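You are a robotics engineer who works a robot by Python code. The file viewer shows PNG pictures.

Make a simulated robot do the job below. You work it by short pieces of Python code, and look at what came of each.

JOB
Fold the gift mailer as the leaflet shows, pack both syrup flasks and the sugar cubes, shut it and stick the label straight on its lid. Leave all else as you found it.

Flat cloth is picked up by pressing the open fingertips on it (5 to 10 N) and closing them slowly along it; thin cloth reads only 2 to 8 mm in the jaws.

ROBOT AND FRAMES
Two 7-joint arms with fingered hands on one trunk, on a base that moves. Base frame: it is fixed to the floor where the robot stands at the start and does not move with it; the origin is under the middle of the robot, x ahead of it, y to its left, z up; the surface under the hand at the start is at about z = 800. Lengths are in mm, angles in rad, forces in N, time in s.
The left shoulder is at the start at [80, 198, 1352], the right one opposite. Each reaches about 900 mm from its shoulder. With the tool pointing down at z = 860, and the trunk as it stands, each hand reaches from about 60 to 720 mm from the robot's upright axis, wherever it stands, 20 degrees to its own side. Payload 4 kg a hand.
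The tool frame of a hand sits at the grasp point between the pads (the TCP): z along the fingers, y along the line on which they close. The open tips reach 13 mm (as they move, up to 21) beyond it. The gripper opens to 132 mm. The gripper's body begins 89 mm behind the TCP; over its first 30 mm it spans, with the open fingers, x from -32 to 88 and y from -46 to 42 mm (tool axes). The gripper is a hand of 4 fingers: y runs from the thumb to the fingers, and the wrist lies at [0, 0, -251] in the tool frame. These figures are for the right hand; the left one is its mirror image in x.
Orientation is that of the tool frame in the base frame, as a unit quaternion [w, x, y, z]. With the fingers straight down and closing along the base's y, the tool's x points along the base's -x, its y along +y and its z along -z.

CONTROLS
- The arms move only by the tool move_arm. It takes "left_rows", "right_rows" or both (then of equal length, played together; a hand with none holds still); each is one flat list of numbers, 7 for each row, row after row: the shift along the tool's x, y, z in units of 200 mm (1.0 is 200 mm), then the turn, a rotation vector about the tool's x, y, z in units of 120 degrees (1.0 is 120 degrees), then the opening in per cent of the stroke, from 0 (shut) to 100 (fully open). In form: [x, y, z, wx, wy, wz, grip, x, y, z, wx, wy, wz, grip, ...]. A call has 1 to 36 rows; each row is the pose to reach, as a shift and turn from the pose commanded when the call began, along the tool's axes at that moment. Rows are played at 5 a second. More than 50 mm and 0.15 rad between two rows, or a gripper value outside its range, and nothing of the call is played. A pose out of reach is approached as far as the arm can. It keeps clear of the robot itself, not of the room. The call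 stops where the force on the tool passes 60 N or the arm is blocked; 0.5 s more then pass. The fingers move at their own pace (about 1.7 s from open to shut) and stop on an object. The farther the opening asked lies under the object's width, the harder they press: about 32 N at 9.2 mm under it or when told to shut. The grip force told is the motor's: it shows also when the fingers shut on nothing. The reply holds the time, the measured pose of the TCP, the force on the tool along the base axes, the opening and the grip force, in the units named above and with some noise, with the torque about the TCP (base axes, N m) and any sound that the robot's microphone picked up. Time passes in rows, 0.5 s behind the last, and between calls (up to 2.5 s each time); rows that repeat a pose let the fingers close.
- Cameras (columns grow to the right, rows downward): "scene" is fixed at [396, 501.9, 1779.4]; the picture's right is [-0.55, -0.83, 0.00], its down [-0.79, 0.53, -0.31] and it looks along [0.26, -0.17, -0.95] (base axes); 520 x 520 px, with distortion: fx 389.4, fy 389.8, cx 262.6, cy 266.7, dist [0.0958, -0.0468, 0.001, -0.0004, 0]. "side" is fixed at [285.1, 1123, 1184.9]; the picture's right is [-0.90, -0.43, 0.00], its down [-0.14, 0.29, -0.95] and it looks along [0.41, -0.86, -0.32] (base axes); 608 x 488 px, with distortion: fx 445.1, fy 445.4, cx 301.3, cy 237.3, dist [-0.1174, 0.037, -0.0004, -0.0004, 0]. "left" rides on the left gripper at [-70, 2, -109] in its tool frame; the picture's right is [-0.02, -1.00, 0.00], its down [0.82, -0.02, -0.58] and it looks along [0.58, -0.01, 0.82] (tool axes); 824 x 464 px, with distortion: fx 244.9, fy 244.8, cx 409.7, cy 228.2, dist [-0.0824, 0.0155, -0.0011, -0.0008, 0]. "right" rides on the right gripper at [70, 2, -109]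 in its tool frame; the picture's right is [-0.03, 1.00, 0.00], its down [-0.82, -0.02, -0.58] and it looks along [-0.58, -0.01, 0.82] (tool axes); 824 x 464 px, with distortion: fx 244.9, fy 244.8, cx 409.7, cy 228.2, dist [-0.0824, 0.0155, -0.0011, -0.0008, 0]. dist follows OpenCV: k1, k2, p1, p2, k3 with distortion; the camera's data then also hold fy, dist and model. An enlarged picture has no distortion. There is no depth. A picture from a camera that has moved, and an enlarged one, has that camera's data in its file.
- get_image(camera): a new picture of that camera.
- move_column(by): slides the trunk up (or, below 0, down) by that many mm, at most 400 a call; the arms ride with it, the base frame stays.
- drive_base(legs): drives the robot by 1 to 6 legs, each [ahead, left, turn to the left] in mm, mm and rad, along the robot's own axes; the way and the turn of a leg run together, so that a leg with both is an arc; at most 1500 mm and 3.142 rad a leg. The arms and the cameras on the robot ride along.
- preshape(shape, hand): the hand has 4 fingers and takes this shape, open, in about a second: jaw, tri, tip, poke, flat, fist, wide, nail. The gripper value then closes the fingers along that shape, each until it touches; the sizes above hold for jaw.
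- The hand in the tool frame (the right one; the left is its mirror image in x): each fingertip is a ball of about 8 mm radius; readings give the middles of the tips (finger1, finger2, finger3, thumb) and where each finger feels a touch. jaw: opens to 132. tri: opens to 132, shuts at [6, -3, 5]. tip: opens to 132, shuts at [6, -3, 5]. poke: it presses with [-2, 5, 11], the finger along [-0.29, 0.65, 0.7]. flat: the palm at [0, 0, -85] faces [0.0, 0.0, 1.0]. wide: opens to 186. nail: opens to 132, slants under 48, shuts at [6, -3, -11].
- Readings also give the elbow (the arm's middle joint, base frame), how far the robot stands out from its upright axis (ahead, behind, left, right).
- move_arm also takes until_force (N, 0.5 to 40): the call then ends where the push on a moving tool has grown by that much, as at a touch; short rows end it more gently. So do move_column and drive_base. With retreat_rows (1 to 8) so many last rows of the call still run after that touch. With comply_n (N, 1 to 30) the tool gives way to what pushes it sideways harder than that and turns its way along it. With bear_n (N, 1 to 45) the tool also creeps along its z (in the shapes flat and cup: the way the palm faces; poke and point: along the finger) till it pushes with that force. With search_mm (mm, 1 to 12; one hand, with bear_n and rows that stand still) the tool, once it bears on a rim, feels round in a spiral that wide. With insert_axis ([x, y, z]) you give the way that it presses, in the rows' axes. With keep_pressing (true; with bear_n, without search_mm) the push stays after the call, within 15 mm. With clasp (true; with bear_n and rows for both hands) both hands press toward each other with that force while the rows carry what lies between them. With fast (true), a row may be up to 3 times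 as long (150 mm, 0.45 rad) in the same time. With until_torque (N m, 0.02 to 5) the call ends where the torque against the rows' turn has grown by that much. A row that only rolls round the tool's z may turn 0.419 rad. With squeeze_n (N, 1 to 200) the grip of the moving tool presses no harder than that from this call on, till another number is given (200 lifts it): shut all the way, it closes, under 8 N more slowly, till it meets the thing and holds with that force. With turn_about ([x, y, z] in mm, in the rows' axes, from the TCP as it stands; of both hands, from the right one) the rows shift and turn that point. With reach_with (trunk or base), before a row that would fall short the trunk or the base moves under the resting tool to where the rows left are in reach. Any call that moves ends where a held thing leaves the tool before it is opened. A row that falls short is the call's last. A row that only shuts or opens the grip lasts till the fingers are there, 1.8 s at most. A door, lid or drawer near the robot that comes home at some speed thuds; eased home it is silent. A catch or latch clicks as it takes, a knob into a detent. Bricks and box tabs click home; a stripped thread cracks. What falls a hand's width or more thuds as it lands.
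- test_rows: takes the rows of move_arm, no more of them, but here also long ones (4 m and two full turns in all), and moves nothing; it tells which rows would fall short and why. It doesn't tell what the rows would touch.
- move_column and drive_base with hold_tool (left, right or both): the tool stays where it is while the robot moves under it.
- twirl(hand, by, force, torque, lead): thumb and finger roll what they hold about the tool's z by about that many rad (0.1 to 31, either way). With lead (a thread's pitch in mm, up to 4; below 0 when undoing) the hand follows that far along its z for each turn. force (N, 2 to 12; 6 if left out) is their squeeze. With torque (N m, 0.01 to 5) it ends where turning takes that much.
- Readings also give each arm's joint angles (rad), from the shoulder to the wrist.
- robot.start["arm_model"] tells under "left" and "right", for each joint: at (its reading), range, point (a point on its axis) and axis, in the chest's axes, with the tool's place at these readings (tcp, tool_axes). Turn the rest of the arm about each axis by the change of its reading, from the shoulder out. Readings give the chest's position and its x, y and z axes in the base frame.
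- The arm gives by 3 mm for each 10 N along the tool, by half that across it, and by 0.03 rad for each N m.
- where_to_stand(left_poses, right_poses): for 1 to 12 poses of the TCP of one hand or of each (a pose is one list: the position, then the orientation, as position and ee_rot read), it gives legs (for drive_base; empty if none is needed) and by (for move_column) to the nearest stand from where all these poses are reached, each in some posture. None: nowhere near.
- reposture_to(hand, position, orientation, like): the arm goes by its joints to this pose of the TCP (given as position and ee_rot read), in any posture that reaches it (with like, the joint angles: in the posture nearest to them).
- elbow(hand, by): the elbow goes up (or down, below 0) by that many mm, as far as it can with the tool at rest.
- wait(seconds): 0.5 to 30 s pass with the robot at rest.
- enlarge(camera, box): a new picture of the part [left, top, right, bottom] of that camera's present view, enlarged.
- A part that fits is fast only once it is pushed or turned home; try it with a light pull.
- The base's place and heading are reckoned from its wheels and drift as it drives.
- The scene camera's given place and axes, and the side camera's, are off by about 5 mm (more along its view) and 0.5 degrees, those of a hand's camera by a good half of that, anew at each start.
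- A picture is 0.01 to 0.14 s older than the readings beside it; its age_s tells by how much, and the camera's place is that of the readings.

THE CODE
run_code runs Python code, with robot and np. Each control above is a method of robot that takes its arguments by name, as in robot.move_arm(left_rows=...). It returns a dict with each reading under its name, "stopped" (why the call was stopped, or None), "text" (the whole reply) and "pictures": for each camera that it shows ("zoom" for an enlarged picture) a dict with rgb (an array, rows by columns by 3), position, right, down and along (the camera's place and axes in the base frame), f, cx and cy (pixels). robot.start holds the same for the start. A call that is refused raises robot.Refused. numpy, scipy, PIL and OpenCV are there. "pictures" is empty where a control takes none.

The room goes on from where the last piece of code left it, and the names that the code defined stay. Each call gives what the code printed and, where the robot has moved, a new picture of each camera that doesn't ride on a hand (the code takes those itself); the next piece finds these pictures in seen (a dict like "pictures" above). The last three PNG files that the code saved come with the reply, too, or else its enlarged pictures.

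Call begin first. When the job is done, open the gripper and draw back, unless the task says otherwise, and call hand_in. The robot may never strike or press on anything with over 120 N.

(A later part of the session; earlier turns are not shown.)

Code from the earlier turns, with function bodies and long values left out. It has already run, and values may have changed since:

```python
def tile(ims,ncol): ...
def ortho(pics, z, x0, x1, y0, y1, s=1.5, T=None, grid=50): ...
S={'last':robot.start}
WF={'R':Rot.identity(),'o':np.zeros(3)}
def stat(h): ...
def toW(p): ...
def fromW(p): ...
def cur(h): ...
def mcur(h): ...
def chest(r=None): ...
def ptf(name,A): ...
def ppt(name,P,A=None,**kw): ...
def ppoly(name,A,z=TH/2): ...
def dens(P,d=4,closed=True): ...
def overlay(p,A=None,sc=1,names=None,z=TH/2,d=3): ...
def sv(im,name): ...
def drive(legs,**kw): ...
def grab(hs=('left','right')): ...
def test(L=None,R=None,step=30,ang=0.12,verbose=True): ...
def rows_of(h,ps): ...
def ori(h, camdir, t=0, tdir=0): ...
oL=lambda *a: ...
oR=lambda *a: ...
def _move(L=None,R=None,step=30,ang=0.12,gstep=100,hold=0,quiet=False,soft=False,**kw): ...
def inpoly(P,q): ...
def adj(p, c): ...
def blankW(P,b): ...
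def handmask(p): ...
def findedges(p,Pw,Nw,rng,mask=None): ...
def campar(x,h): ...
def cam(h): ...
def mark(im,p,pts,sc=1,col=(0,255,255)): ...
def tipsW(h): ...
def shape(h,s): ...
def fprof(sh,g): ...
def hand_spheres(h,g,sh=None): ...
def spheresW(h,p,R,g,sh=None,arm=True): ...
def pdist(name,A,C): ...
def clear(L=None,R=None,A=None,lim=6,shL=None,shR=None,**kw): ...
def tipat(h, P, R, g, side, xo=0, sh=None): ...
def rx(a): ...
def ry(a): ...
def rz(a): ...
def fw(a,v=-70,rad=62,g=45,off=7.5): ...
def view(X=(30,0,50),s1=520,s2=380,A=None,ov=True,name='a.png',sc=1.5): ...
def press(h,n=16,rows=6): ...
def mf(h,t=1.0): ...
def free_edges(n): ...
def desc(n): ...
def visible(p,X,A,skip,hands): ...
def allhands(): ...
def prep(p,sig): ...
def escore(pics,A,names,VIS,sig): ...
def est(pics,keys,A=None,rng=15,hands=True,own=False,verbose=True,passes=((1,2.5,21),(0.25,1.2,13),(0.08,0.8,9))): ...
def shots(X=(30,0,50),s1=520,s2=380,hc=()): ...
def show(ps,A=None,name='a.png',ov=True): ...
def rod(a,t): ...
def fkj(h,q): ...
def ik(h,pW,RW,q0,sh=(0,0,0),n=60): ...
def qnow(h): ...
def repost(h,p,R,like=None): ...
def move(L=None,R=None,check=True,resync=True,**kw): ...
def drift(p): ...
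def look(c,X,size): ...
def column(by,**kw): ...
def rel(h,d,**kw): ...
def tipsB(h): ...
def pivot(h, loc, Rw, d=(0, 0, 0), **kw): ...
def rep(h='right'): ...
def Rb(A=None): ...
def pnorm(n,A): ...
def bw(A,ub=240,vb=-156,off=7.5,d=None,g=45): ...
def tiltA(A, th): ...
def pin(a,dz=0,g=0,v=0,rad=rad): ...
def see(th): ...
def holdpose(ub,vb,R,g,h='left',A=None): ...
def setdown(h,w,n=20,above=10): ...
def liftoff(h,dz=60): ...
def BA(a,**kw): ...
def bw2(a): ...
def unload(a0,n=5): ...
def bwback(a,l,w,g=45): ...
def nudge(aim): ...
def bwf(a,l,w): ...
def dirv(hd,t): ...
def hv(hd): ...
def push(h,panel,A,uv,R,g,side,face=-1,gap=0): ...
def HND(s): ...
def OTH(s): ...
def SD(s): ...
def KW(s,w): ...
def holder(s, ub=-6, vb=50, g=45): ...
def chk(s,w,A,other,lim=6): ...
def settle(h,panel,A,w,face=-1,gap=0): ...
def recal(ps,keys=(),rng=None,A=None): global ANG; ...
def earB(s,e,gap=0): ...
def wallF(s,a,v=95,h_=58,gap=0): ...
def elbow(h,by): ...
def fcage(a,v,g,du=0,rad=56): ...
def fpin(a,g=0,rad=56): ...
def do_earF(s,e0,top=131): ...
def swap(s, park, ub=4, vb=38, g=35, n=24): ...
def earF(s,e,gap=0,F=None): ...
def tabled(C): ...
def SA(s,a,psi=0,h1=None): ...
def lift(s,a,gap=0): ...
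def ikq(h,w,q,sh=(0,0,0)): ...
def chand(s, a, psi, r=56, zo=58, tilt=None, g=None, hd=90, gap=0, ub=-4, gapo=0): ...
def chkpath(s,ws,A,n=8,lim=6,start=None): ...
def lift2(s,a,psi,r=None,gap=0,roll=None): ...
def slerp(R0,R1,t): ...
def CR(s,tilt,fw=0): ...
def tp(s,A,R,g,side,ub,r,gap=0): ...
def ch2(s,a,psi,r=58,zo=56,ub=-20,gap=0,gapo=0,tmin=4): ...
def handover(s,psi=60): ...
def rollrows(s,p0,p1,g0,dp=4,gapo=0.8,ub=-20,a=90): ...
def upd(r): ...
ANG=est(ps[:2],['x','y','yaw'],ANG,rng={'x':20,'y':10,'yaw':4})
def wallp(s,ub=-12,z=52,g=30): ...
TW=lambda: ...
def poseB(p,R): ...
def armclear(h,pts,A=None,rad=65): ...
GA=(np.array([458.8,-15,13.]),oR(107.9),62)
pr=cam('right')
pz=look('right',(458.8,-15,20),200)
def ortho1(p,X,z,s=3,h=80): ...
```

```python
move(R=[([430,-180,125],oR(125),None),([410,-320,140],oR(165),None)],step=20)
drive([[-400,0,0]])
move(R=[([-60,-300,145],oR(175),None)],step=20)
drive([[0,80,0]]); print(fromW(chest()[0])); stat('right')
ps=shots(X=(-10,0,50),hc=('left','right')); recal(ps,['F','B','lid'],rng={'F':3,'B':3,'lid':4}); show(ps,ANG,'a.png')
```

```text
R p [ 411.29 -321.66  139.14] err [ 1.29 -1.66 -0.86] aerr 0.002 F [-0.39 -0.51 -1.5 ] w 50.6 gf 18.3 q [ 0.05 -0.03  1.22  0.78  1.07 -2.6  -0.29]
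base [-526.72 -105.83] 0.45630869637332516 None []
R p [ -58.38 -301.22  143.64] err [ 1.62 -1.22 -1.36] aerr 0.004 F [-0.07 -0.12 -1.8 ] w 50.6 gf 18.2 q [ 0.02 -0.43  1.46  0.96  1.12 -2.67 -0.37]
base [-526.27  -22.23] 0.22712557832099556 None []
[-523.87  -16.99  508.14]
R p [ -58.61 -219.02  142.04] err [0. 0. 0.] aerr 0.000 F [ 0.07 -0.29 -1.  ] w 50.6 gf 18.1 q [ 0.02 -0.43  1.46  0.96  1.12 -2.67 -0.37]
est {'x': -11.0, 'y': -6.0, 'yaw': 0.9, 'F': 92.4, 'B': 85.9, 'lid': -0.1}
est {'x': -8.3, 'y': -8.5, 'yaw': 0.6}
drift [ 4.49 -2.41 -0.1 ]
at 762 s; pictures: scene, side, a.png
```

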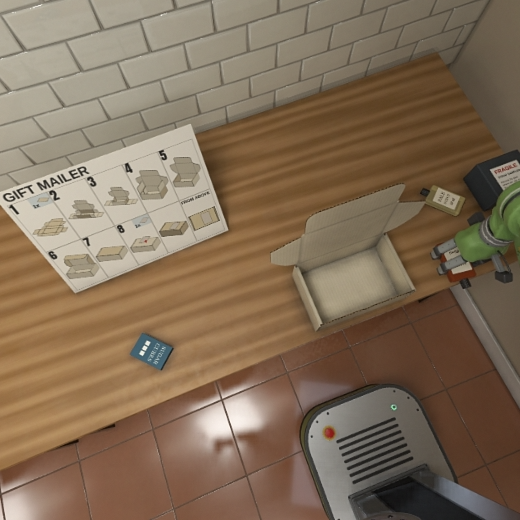

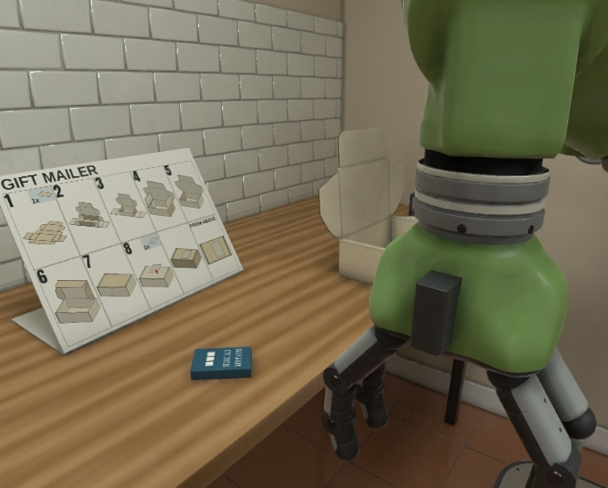

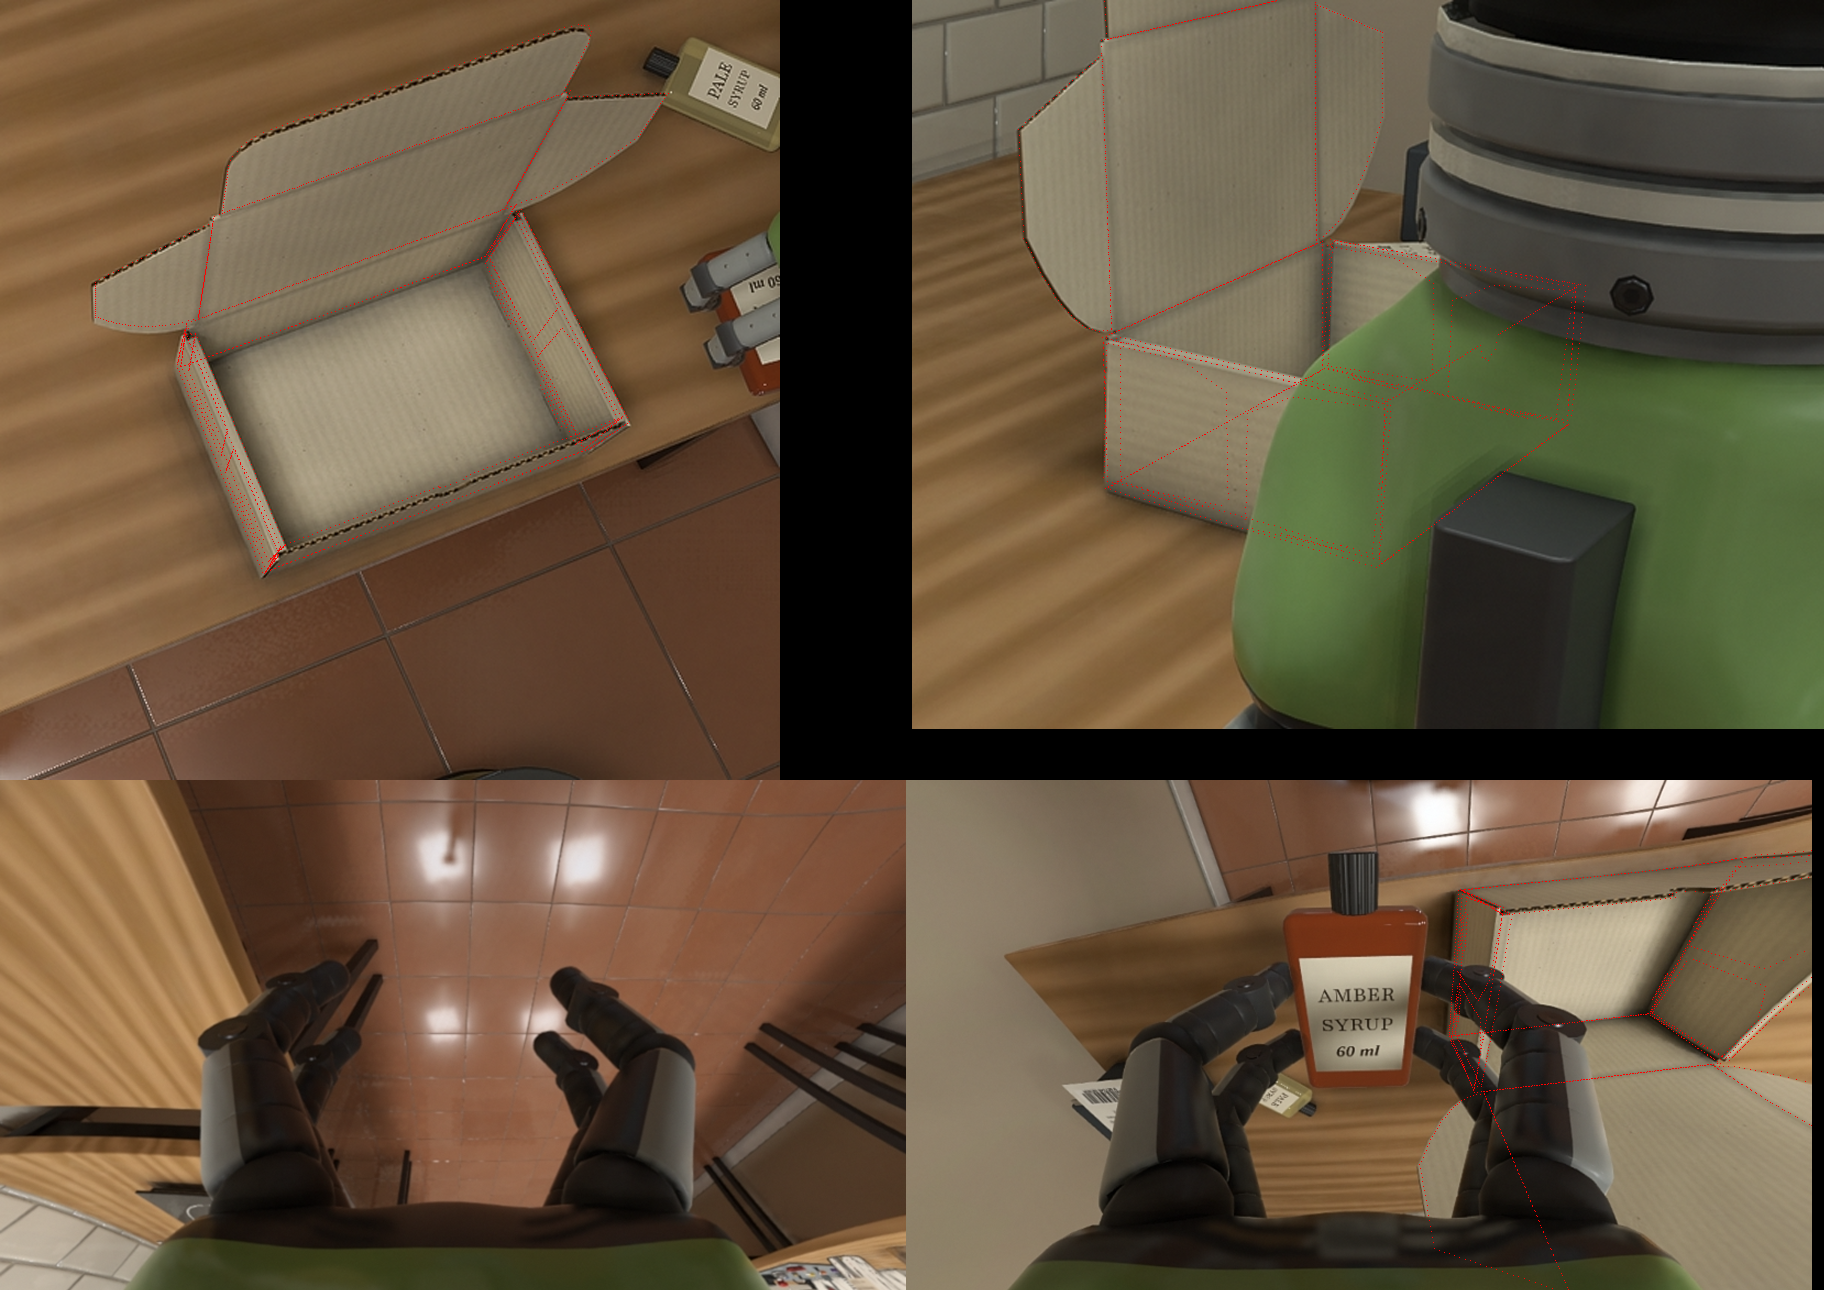

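```python
def inbox(ub,vb,z): return ppt('base',[ub,vb,z],ANG)
Rp=Rb()*oR(179.9)
P=inbox(9,42,15+2.6); top=P+[-6,0,112]
print(clear(R=(P,Rp,52),A=ANG,lim=8)); print(chkpath(-1,[(np.array([-35,-150,140.]),Rp,41),(top,Rp,41),(P+[0,0,70],Rp,41)],ANG,lim=12,start=(cur('right')[0],cur('right')[1],41)))
move(R=[([-35,-150,140],Rp,None),(top,Rp,None)],step=20)
sv(cam('right')['rgb'],'b.png')
move(R=[(P+[0,0,60],Rp,None),(P+[0,0,10],Rp,None)],step=12)
r=move(R=[(P+[0,0,-4],Rp,None)],step=2,until_force=2.0); print(mf('right'))
ps=shots(X=(-10,0,50),hc=('right',)); show(ps,ANG,'a.png')
```

```text
['R.dist+-base 7', 'R.dist--base 7', 'R.tip+-base 2', 'R.tip--base 2', 'R.tip+-table 5', 'R.tip--table 5']
{}
R p [ -6.32  31.22 130.84] err [ 0.21 -2.94  1.24] aerr 0.006 F [ 0.44 -0.1  -0.3 ] w 50.6 gf 17.7 q [-0.51  0.17  1.12  0.56  0.87 -2.34 -0.2 ]
R p [-0.01 32.39 28.64] err [ 0.52 -1.78  1.04] aerr 0.004 F [ 0.32 -0.85  0.2 ] w 50.6 gf 17.8 q [-0.51  0.23  0.83  0.6   0.68 -2.04 -0.39]
  >> stopped in row 7 (right hand): the force on the tool changed by as much as was asked; the commanded pose now lies on the row's line, as far along as the tool got | ["stopped in row 7 (right hand): the force on the tool changed by as much as was asked; the commanded pose now lies on the row's line, as far along as the tool got"]
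R p [ 0.3  33.19 16.94] err [0. 0. 0.] aerr 0.000 F [-0.36  0.63 -0.3 ] w 50.6 gf 17.9 q [-0.51  0.24  0.79  0.6   0.66 -1.99 -0.41]
[-0.09 -0.51 -0.35]
at 772 s; pictures: scene, side, b.png, a.png
```

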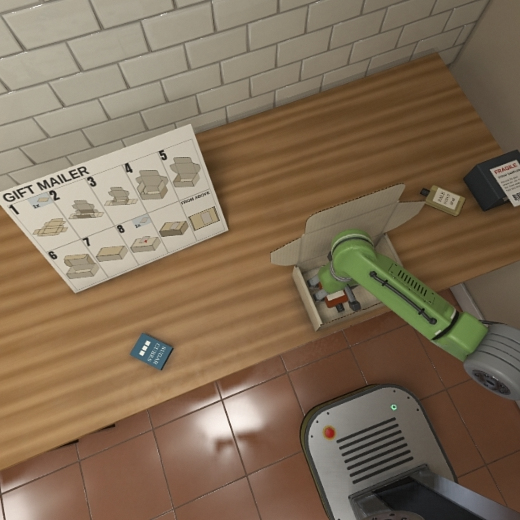

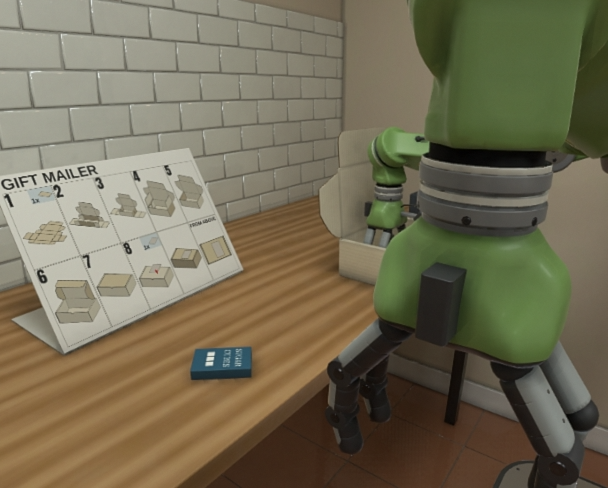

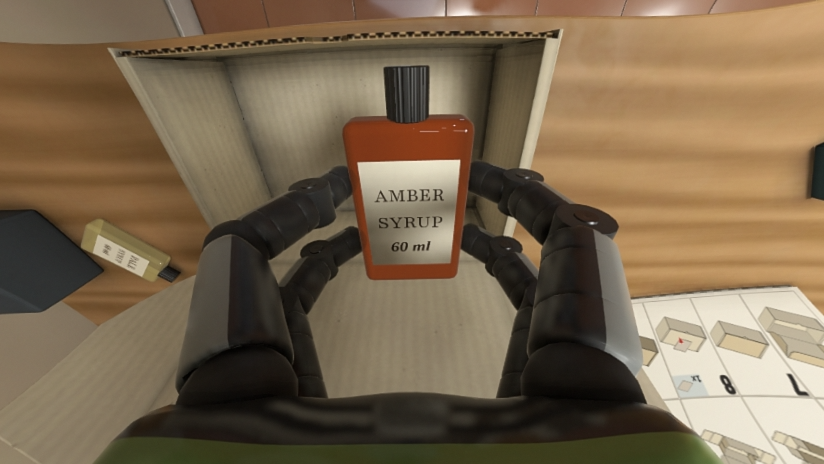

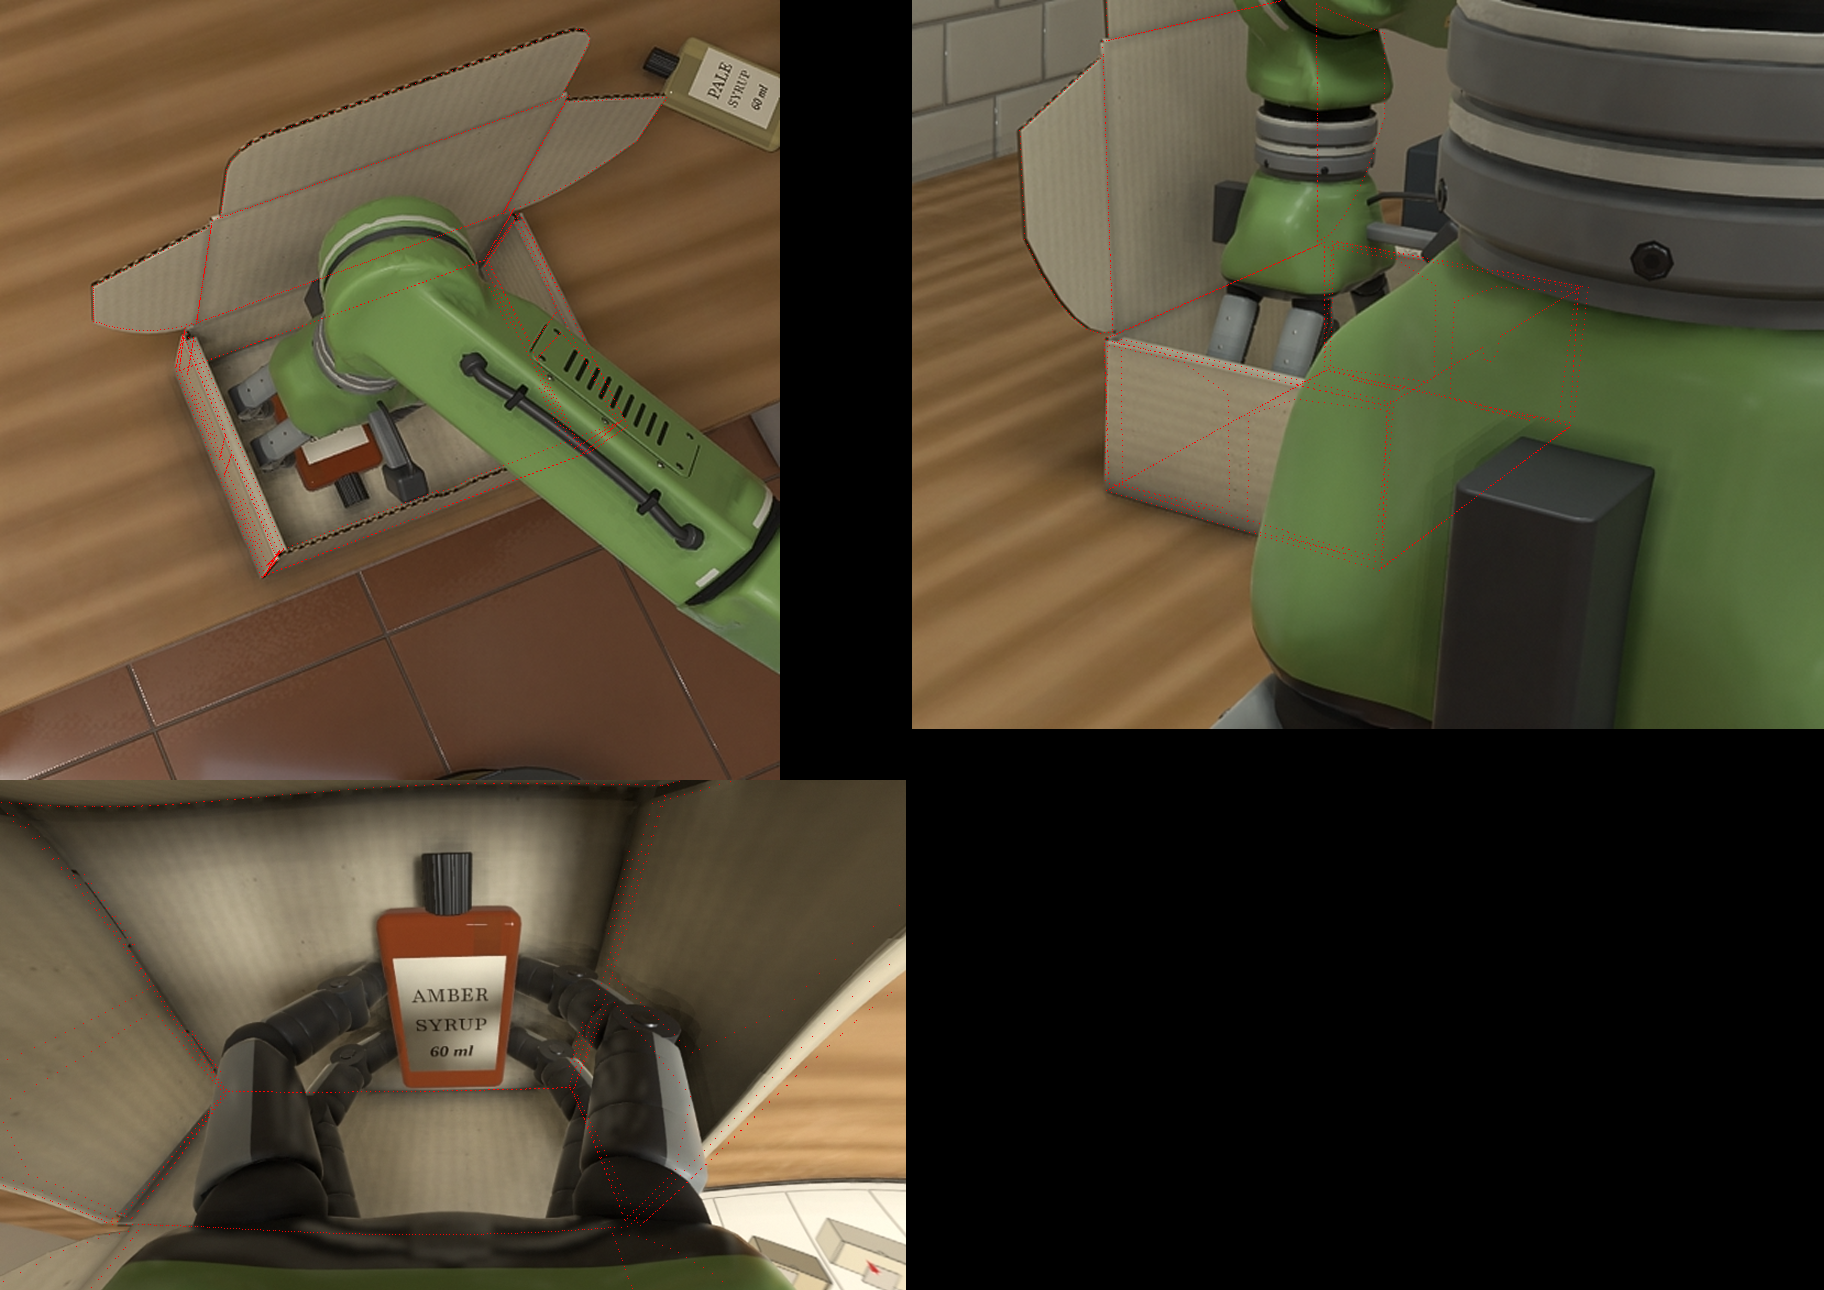

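```python
def nudge(s,vb_end,ub=9,g=52):
    h='right'; side=-s   # right hand, camera back: tool +y = +v
    p,R=mcur(h); t=fprof('jaw',g)[2]; T0=p+R.apply([0,side*t[0],t[1]]); T0[2]=2.6+11
    ws=[]
    for tl in (6,12,18,23): Rk=Rb()*oR(179.9,tl,s*90); ws.append((tipat(h,T0,Rk,g,side),Rk,g))
    T1=inbox(ub,s*(vb_end-27.5-6.5),2.6+11); end=(tipat(h,T1,Rk,g,side),Rk,g)
    print(clear(R=end,A=ANG,lim=8))
    move(R=ws,step=5,ang=0.05); move(R=[end],step=3); print(mf('right'))
    d=Rb().apply([0,-s*3,0]); move(R=[(end[0]+d,Rk,g),(end[0]+d+[0,-s*8,40],Rk,g),(end[0]+d+[-8,-s*25,112],Rb()*oR(179.9),g)],step=12)
move(R=[(None,None,52)],hold=4); print(S['last'].get('right_touch'))
nudge(1,66)
ps=shots(X=(-10,0,50),hc=('right',)); show(ps,ANG,'a.png')
```

```text
R p [ 0.3  33.19 17.14] err [0.  0.  0.2] aerr 0.000 F [-0.1   0.39  0.  ] w 68.1 gf 0.1 q [-0.51  0.24  0.79  0.59  0.66 -1.99 -0.41]
None
['R.dist--base 6', 'R.tip--base 3', 'R.dist+-eFL -4', 'R.mid+-eFL -0', 'R.tip+-eFL -0', 'R.dist+-eBL -4', 'R.mid+-eBL -3', 'R.tip+-eBL 0', 'R.dist+-oL -1', 'R.mid+-oL 1', 'R.tip+-oL 3', 'R.mid+-sL -1', 'R.dist+-iL -7', 'R.mid+-iL -5', 'R.tip+-iL -3', 'R.tip--table 6']
R p [ 0.13 26.86 36.74] err [-0.36 -0.97  1.96] aerr 0.007 F [0.39 0.1  0.2 ] w 68.2 gf 0.1 q [-0.31  0.03  0.9   0.76  1.   -1.9  -0.64]
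R p [-1.1  61.49 32.04] err [-0.22  0.57 -2.74] aerr 0.008 F [ 0.17 -0.68 -0.8 ] w 68.7 gf 0.1 q [-0.38  0.08  0.86  0.73  0.96 -1.84 -0.61]
[-0.17 -0.56 -0.32]
R p [ -7.17  29.67 147.54] err [ 1.66 -3.25  0.76] aerr 0.011 F [-0.24 -0.27  0.6 ] w 68.5 gf 0.0 q [-0.51  0.16  1.2   0.53  0.92 -2.4  -0.15]
at 784 s; pictures: scene, side, a.png
```

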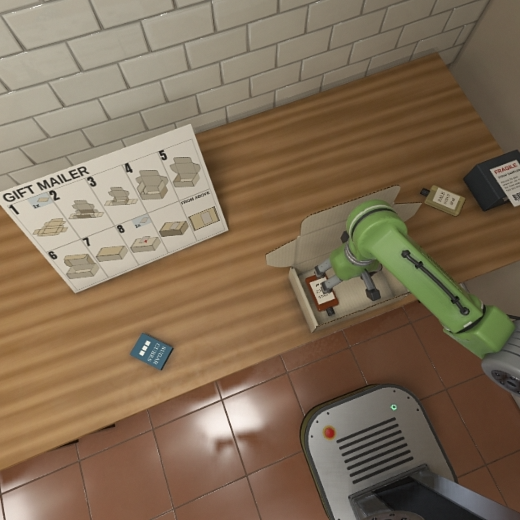

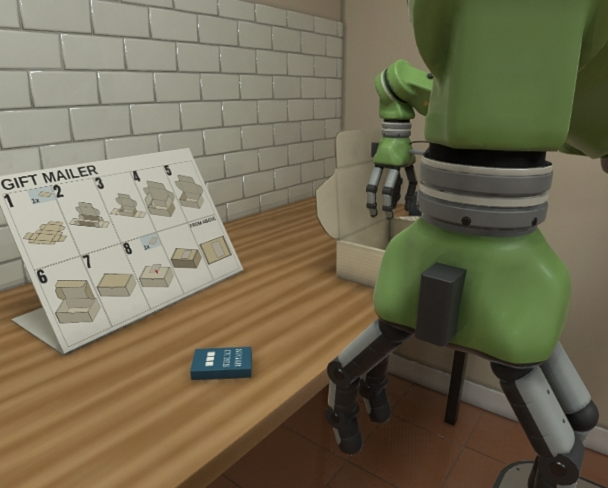

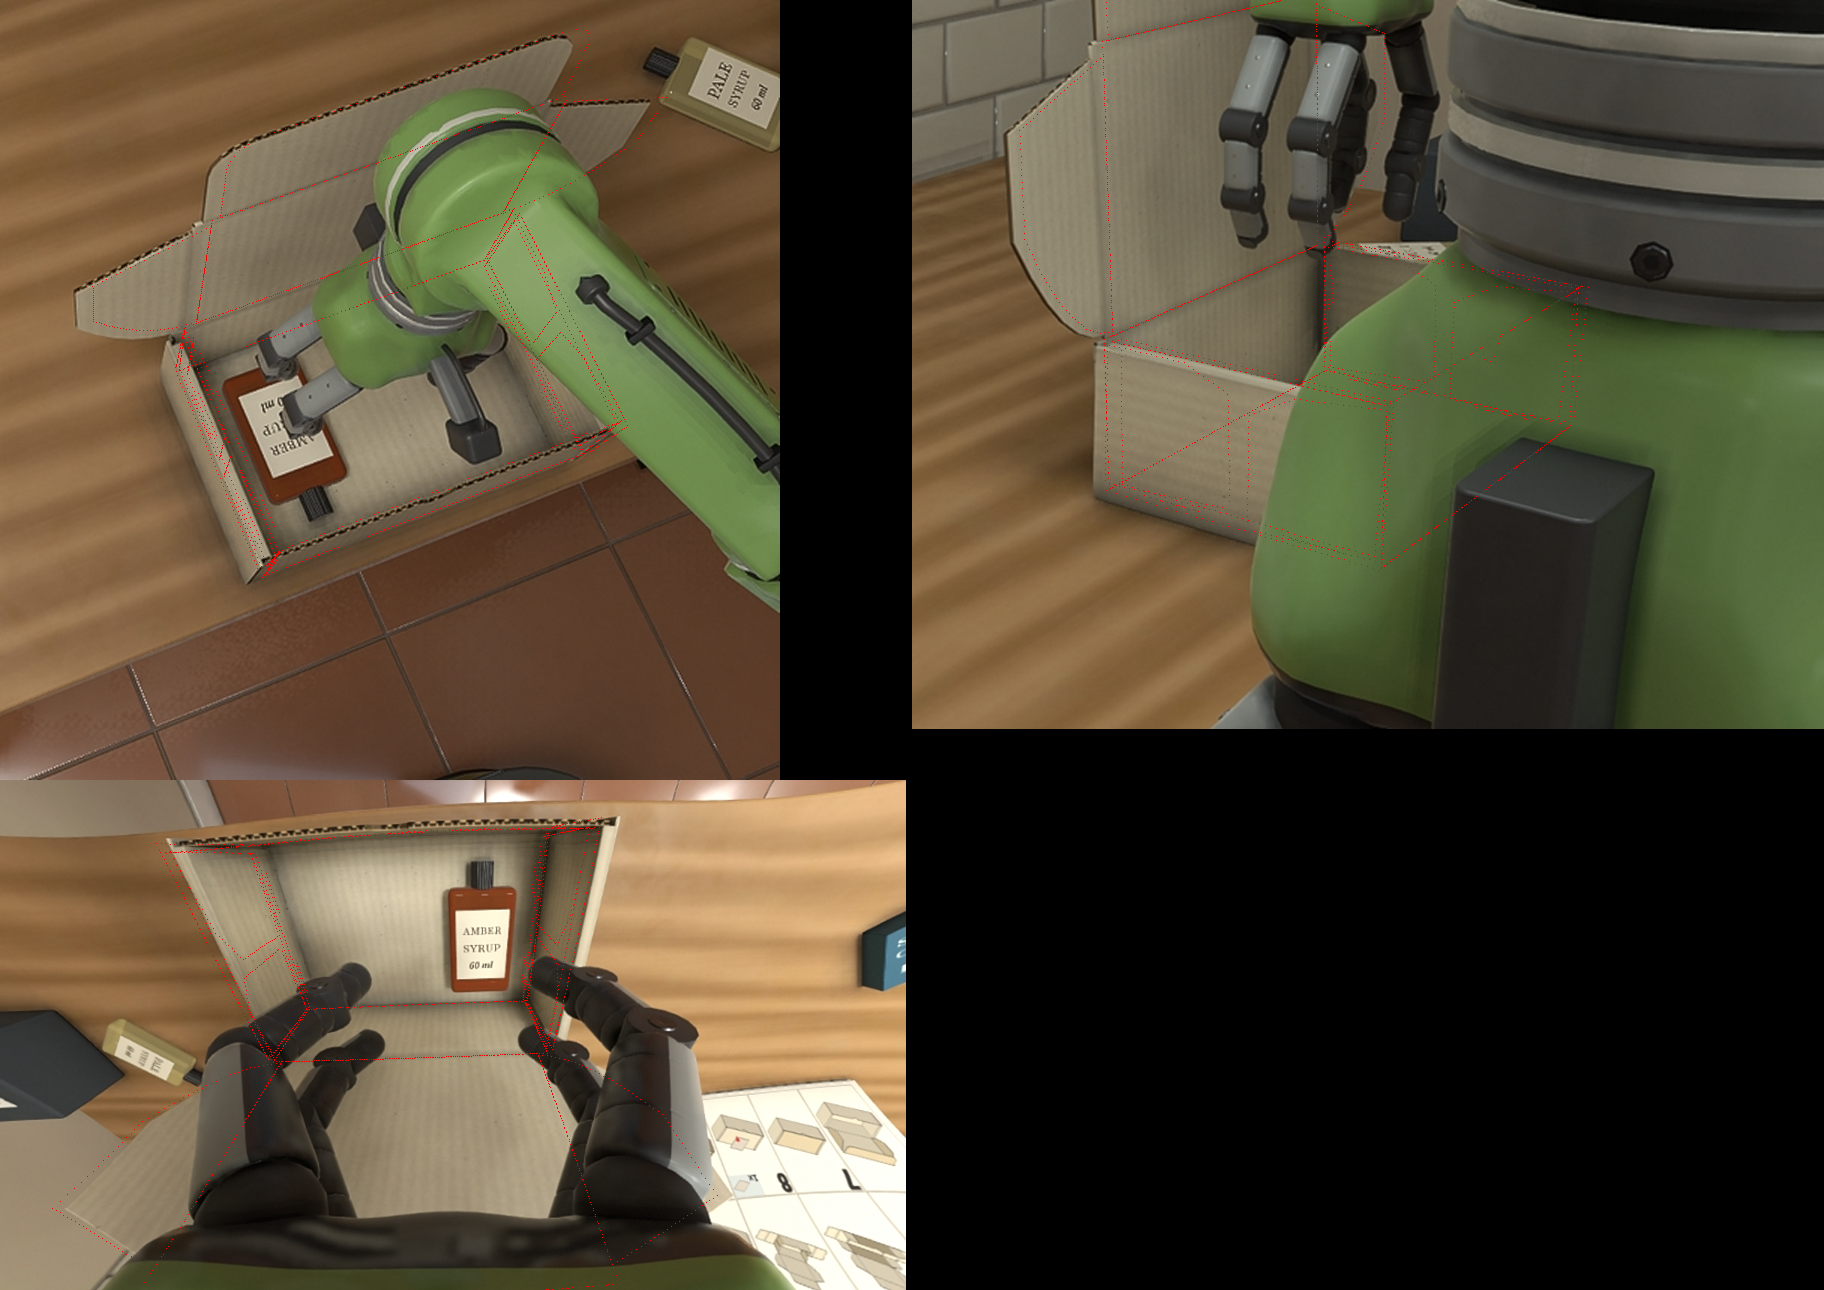

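```python
ANG=est(ps,['x','y','yaw'],dict(ANG,y=ANG['y']+8),rng={'x':4,'y':6,'yaw':2}); print(ANG['x'],ANG['y'],ANG['yaw'])
def boxortho(p,z=24):
    Rw=WF['R'].as_matrix(); return np.array(ortho([p],z,-90,90,-130,130,3,T=(Rw@Rb().as_matrix(),toW(np.array([ANG['x'],ANG['y'],0.]))),grid=20))
o1=boxortho(ps[2])
GP=(np.array([122.3+2,-345.5-2,16.5]),oR(42.7),58)
ws=[([-30,-130,150],oR(170),58),([-20,-290,140],oR(110),58),([80,-335,110],oR(55),58),(GP[0]+[0,0,72],GP[1],58)]
print(chkpath(-1,ws,ANG,lim=15))
move(R=ws,step=25)
pr=cam('right'); pz=look('right',(122,-345,20),200)
sv(tile([pr['rgb'],ortho1(pz,(125,-345),21),o1],2),'b.png')
```

```text
est {'x': -9.8, 'y': 2.8, 'yaw': 0.7}
-9.839999999999993 2.7966666666666686 0.7258333333333336
{}
R p [ 121.8  -346.18   87.14] err [-2.5   1.32 -1.36] aerr 0.004 F [ 0.07  0.12 -0.3 ] w 75.1 gf 0.1 q [ 0.23  0.65  0.77  0.16  0.63 -1.93  1.23]
at 790 s; pictures: scene, side, b.png
```

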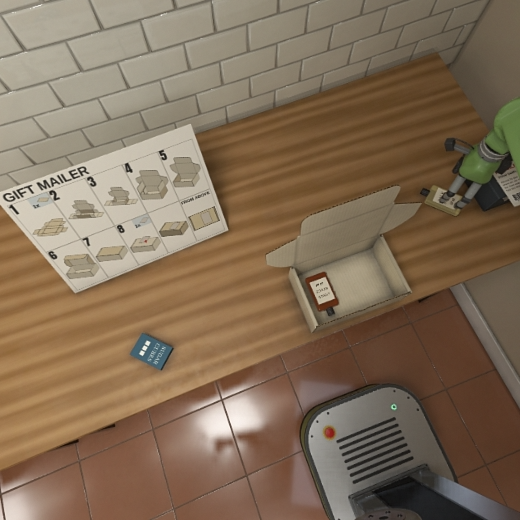

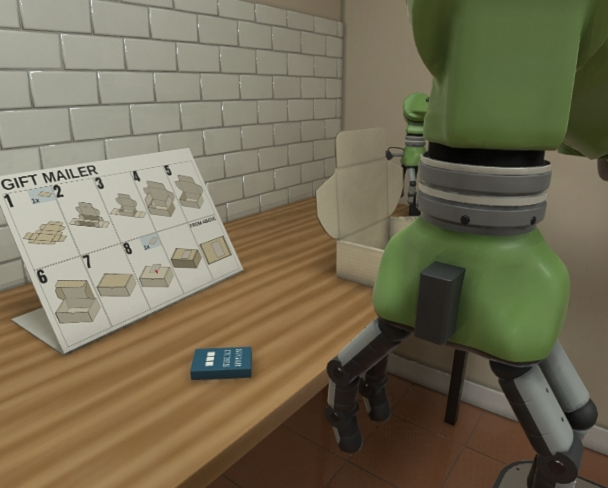

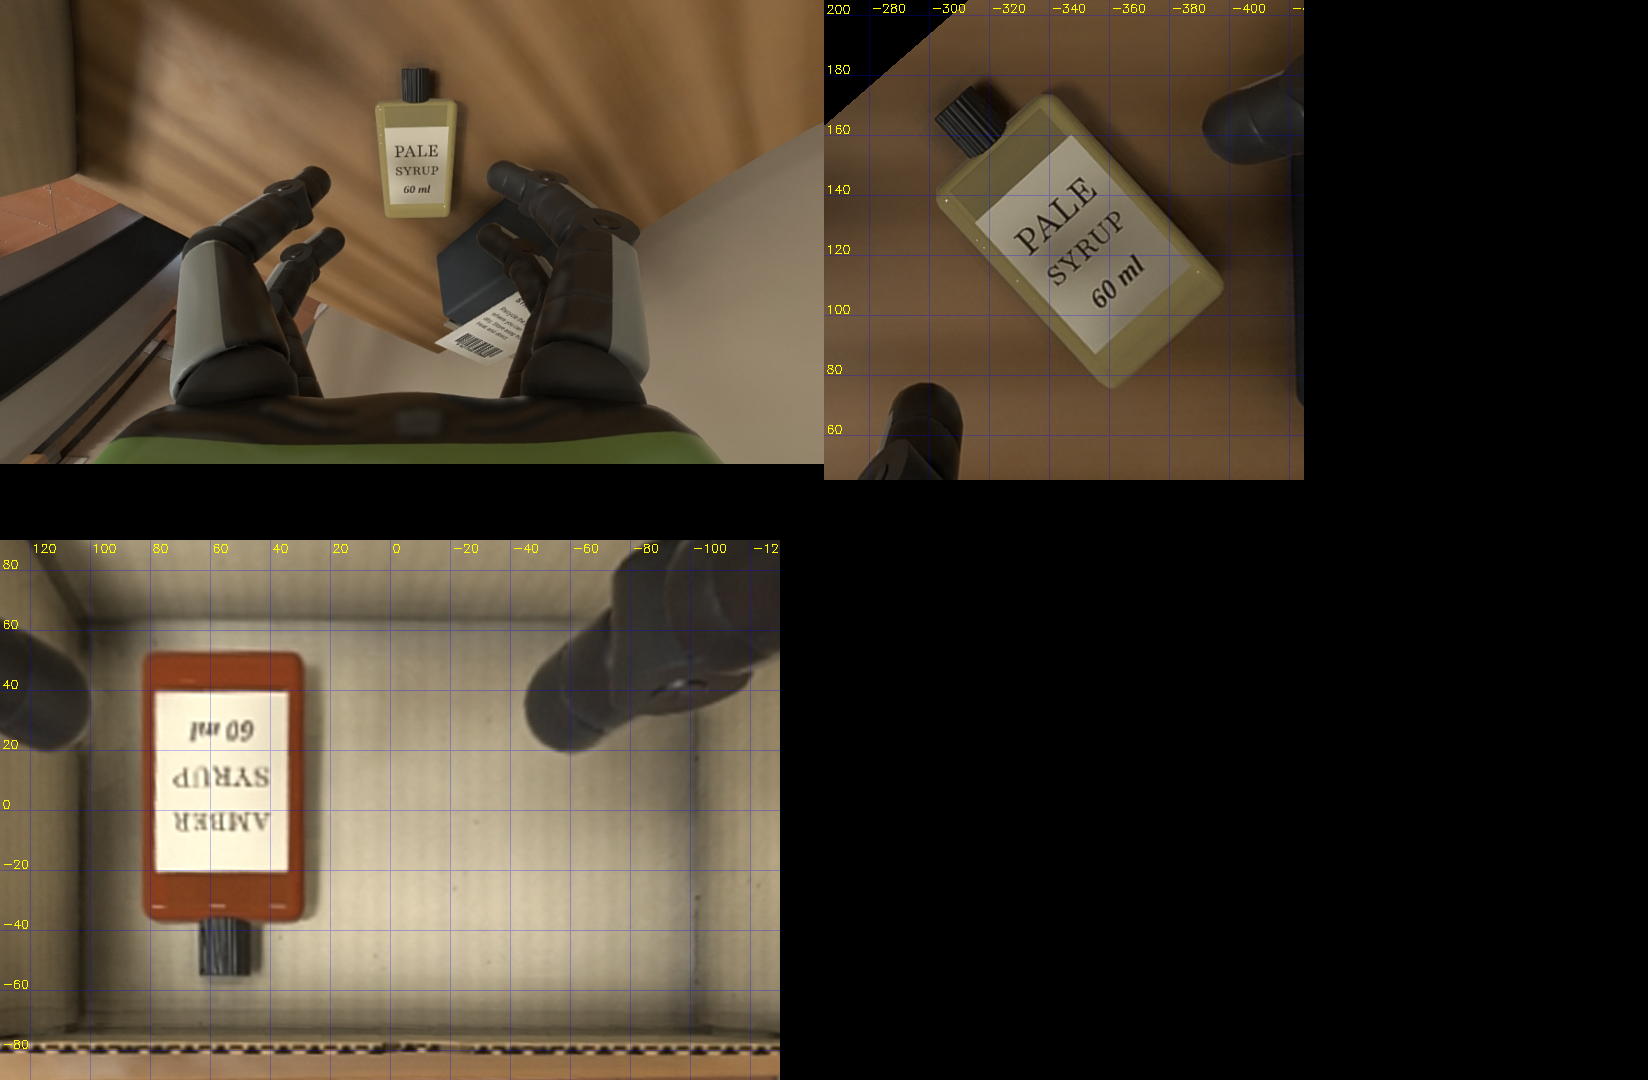

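```python
Rg=oR(42.1); G=np.array([124,-350.5,16.5])
move(R=[(G+[0,0,28],Rg,56)],step=15)
e=G+[0,0,28]-mcur('right')[0]; print(e)
move(R=[(G,Rg,56)],step=8)
r=move(R=[(None,None,0)],hold=5,squeeze_n=18); print(S['last'].get('right_touch')); zg=mcur('right')[0][2]
rel('right',[0,0,25],step=6); print(mf('right'))
assert sum(t is not None for t in S['last'].get('right_touch'))==4
Rp=Rb()*oR(179.9); P=inbox(9,-41,zg+2.6); top=P+[-6,0,112]
ws=[([115,-340,110],oR(48),None),([-20,-290,140],oR(110),None),([-35,-150,140],Rp,None),(top,Rp,None)]
move(R=ws,step=20)
pr=cam('right'); A1=est([pr],['x','y','yaw'],ANG,rng={'x':4,'y':4,'yaw':1}); show([pr],A1,'b.png')
```

```text
R p [ 122.64 -351.63   44.74] err [-1.36 -1.13  0.24] aerr 0.004 F [0.75 1.12 0.  ] w 73.5 gf 0.0 q [ 0.24  0.71  0.59  0.18  0.56 -1.8   1.16]
[ 1.36  1.13 -0.24]
R p [ 126.04 -348.31   16.14] err [ 2.04  2.19 -0.36] aerr 0.004 F [-0.44  0.51 -0.6 ] w 73.5 gf 0.0 q [ 0.23  0.78  0.45  0.19  0.52 -1.7   1.12]
R p [ 126.06 -348.41   16.04] err [ 0.02 -0.1  -0.1 ] aerr 0.004 F [ 0.56 -0.17  0.1 ] w 50.7 gf 17.8 q [ 0.23  0.78  0.45  0.19  0.52 -1.7   1.12]
[[17.8, 27.6, 4.9], [-17.9, 28.4, 5.4], [-18.4, -27.6, 5.4], [18.6, -27.7, 4.5]]
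R p [ 125.85 -348.77   41.24] err [-0.19 -0.46  0.1 ] aerr 0.004 F [ 0.34  1.12 -0.6 ] w 50.7 gf 17.6 q [ 0.23  0.73  0.56  0.18  0.55 -1.77  1.16]
[-0.09  0.25 -1.04]
R p [ -6.16 -39.14 130.64] err [ 0.16 -1.05  0.  ] aerr 0.009 F [ 0.05 -0.19 -0.4 ] w 50.7 gf 17.6 q [-0.38 -0.02  1.41  0.47  0.88 -2.35 -0.31]
est {'x': -9.8, 'y': 3.2, 'yaw': 0.9}
at 804 s; pictures: scene, side, b.png
```

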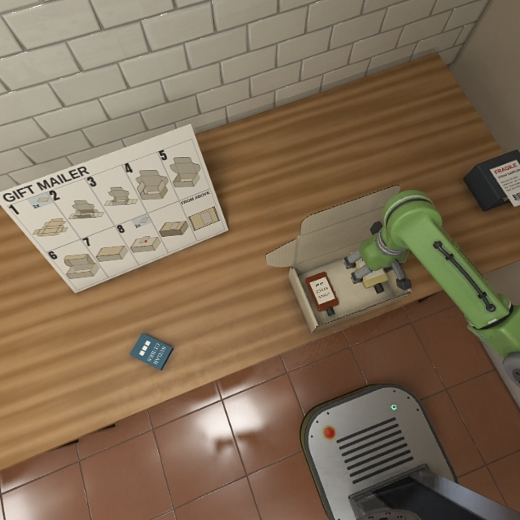

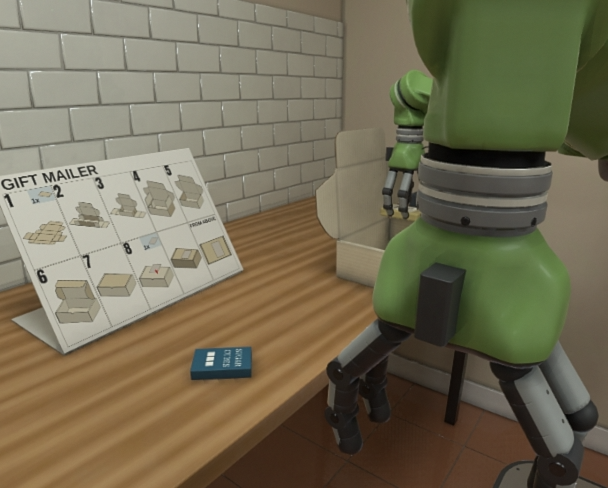

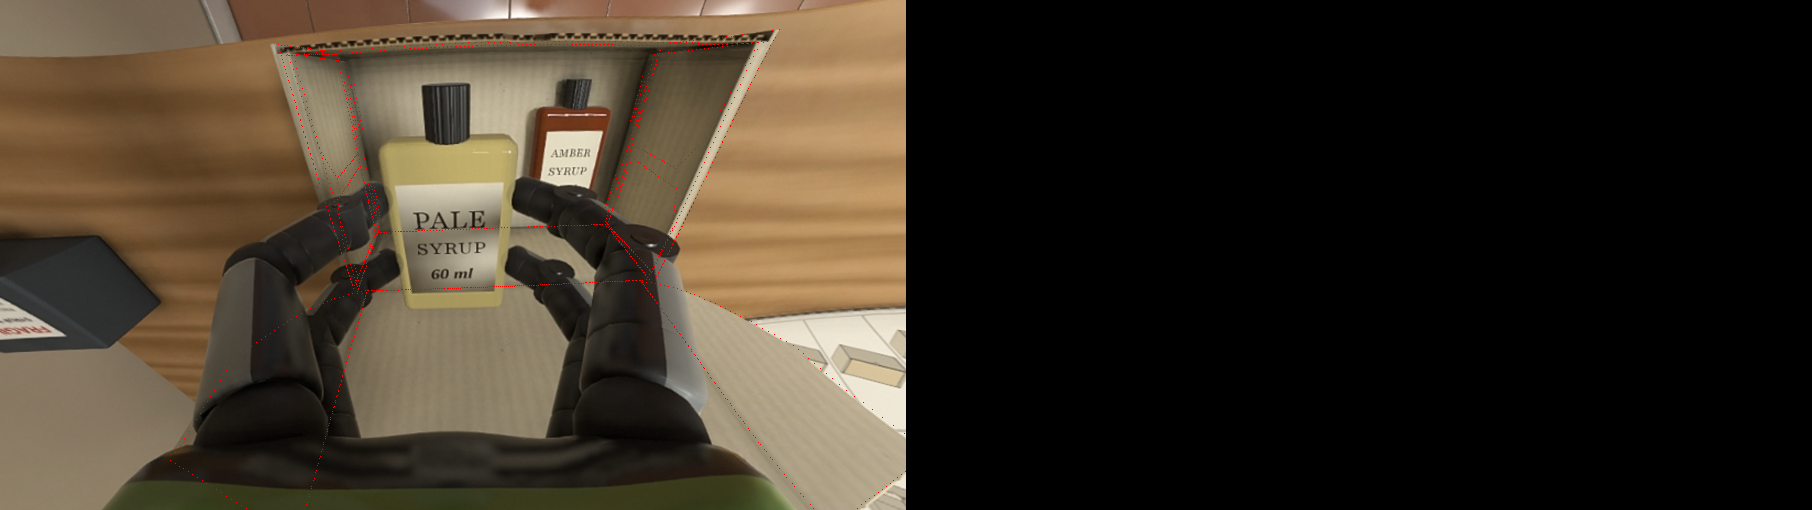

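```python
def nudge(s,vb_end,ub=9,g=52,g2=34):
    h='right'; side=-s
    p,R=mcur(h); t=fprof('jaw',g)[2]; T0=p+R.apply([0,side*t[0],t[1]]); T0[2]=2.6+11
    ws=[]
    for tl in (6,12,18,25): Rk=Rb()*oR(179.9,tl,s*90); ws.append((tipat(h,T0,Rk,g,side),Rk,g))
    T0b=T0+Rb().apply([0,-s*6,0]); ws+=[(tipat(h,T0b,Rk,g,side),Rk,g),(tipat(h,T0b,Rk,g2,side),Rk,g2)]
    T1=inbox(ub,s*(vb_end-27.5-6.5),2.6+11); end=(tipat(h,T1,Rk,g2,side),Rk,g2)
    c=[x for x in clear(R=end,A=ANG,lim=3) if 'base' not in x and 'table' not in x]; print(c); assert not c
    move(R=ws,step=5,ang=0.05,hold=2); move(R=[end],step=3); print(mf('right'))
    d=Rb().apply([0,-s*3,0]); move(R=[(end[0]+d,Rk,g2),(end[0]+d+[0,-s*8,40],Rk,g2),(end[0]+d+[-8,-s*25,112],Rb()*oR(179.9),g2)],step=12)
ANG=A1; P=inbox(9,-41,zg+2.6)
move(R=[(P+[0,0,60],Rp,None),(P+[0,0,8],Rp,None)],step=12)
r=move(R=[(P+[0,0,-4],Rp,None)],step=2,until_force=2.0); print(mf('right'))
move(R=[(None,None,52)],hold=4); print(S['last'].get('right_touch'))
nudge(-1,67)
move(R=[(None,None,90)],hold=4)
pr=cam('right'); ANG=est([pr],['x','y','yaw'],ANG,rng={'x':4,'y':4,'yaw':1}); sv(tile([pr['rgb'],boxortho(pr)],2),'b.png')
```

```text
R p [  0.41 -37.39  26.14] err [ 0.57  0.29 -0.5 ] aerr 0.006 F [-0.51 -1.26 -1.5 ] w 50.7 gf 18.1 q [-0.38  0.02  1.1   0.54  0.68 -2.03 -0.52]
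  >> stopped in row 6 (right hand): the force on the tool changed by as much as was asked; the commanded pose now lies on the row's line, as far along as the tool got | ["stopped in row 6 (right hand): the force on the tool changed by as much as was asked; the commanded pose now lies on the row's line, as far along as the tool got"]
R p [ -0.94 -36.91  19.54] err [0. 0. 0.] aerr 0.000 F [0.12 0.75 0.3 ] w 50.7 gf 17.9 q [-0.38  0.03  1.08  0.54  0.67 -2.01 -0.53]
[ 0.03 -0.11 -0.05]
R p [ -1.04 -36.93  19.64] err [-0.1  -0.02  0.1 ] aerr 0.002 F [-0.07  0.29  0.4 ] w 67.8 gf 0.0 q [-0.38  0.03  1.08  0.54  0.67 -2.   -0.53]
None
[]
R p [  0.71 -14.23  30.74] err [ 2.   -0.29 -0.3 ] aerr 0.006 F [ 0.22 -0.05  0.7 ] w 45.3 gf 0.2 q [-0.6   0.42  0.81  0.26  0.39 -2.15 -0.24]
R p [  0.29 -53.81  31.14] err [0.24 1.01 0.1 ] aerr 0.006 F [-0.44  0.1   0.3 ] w 45.1 gf 0.0 q [-0.54  0.27  0.93  0.32  0.39 -2.18 -0.3 ]
[-0.15  0.09 -0.03]
R p [ -6.47 -29.22 143.94] err [ 1.52 -2.39  0.9 ] aerr 0.007 F [-0.61 -0.46 -1.  ] w 45.1 gf 0.2 q [-0.4   0.01  1.47  0.37  0.86 -2.33 -0.3 ]
R p [ -6.64 -29.36 143.74] err [-0.17 -0.15 -0.2 ] aerr 0.007 F [-0.8 -0.1  0. ] w 118.9 gf 0.0 q [-0.4   0.01  1.47  0.37  0.86 -2.33 -0.3 ]
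est {'x': -10.2, 'y': 1.0, 'yaw': 0.8}
at 825 s; pictures: scene, side, b.png
```

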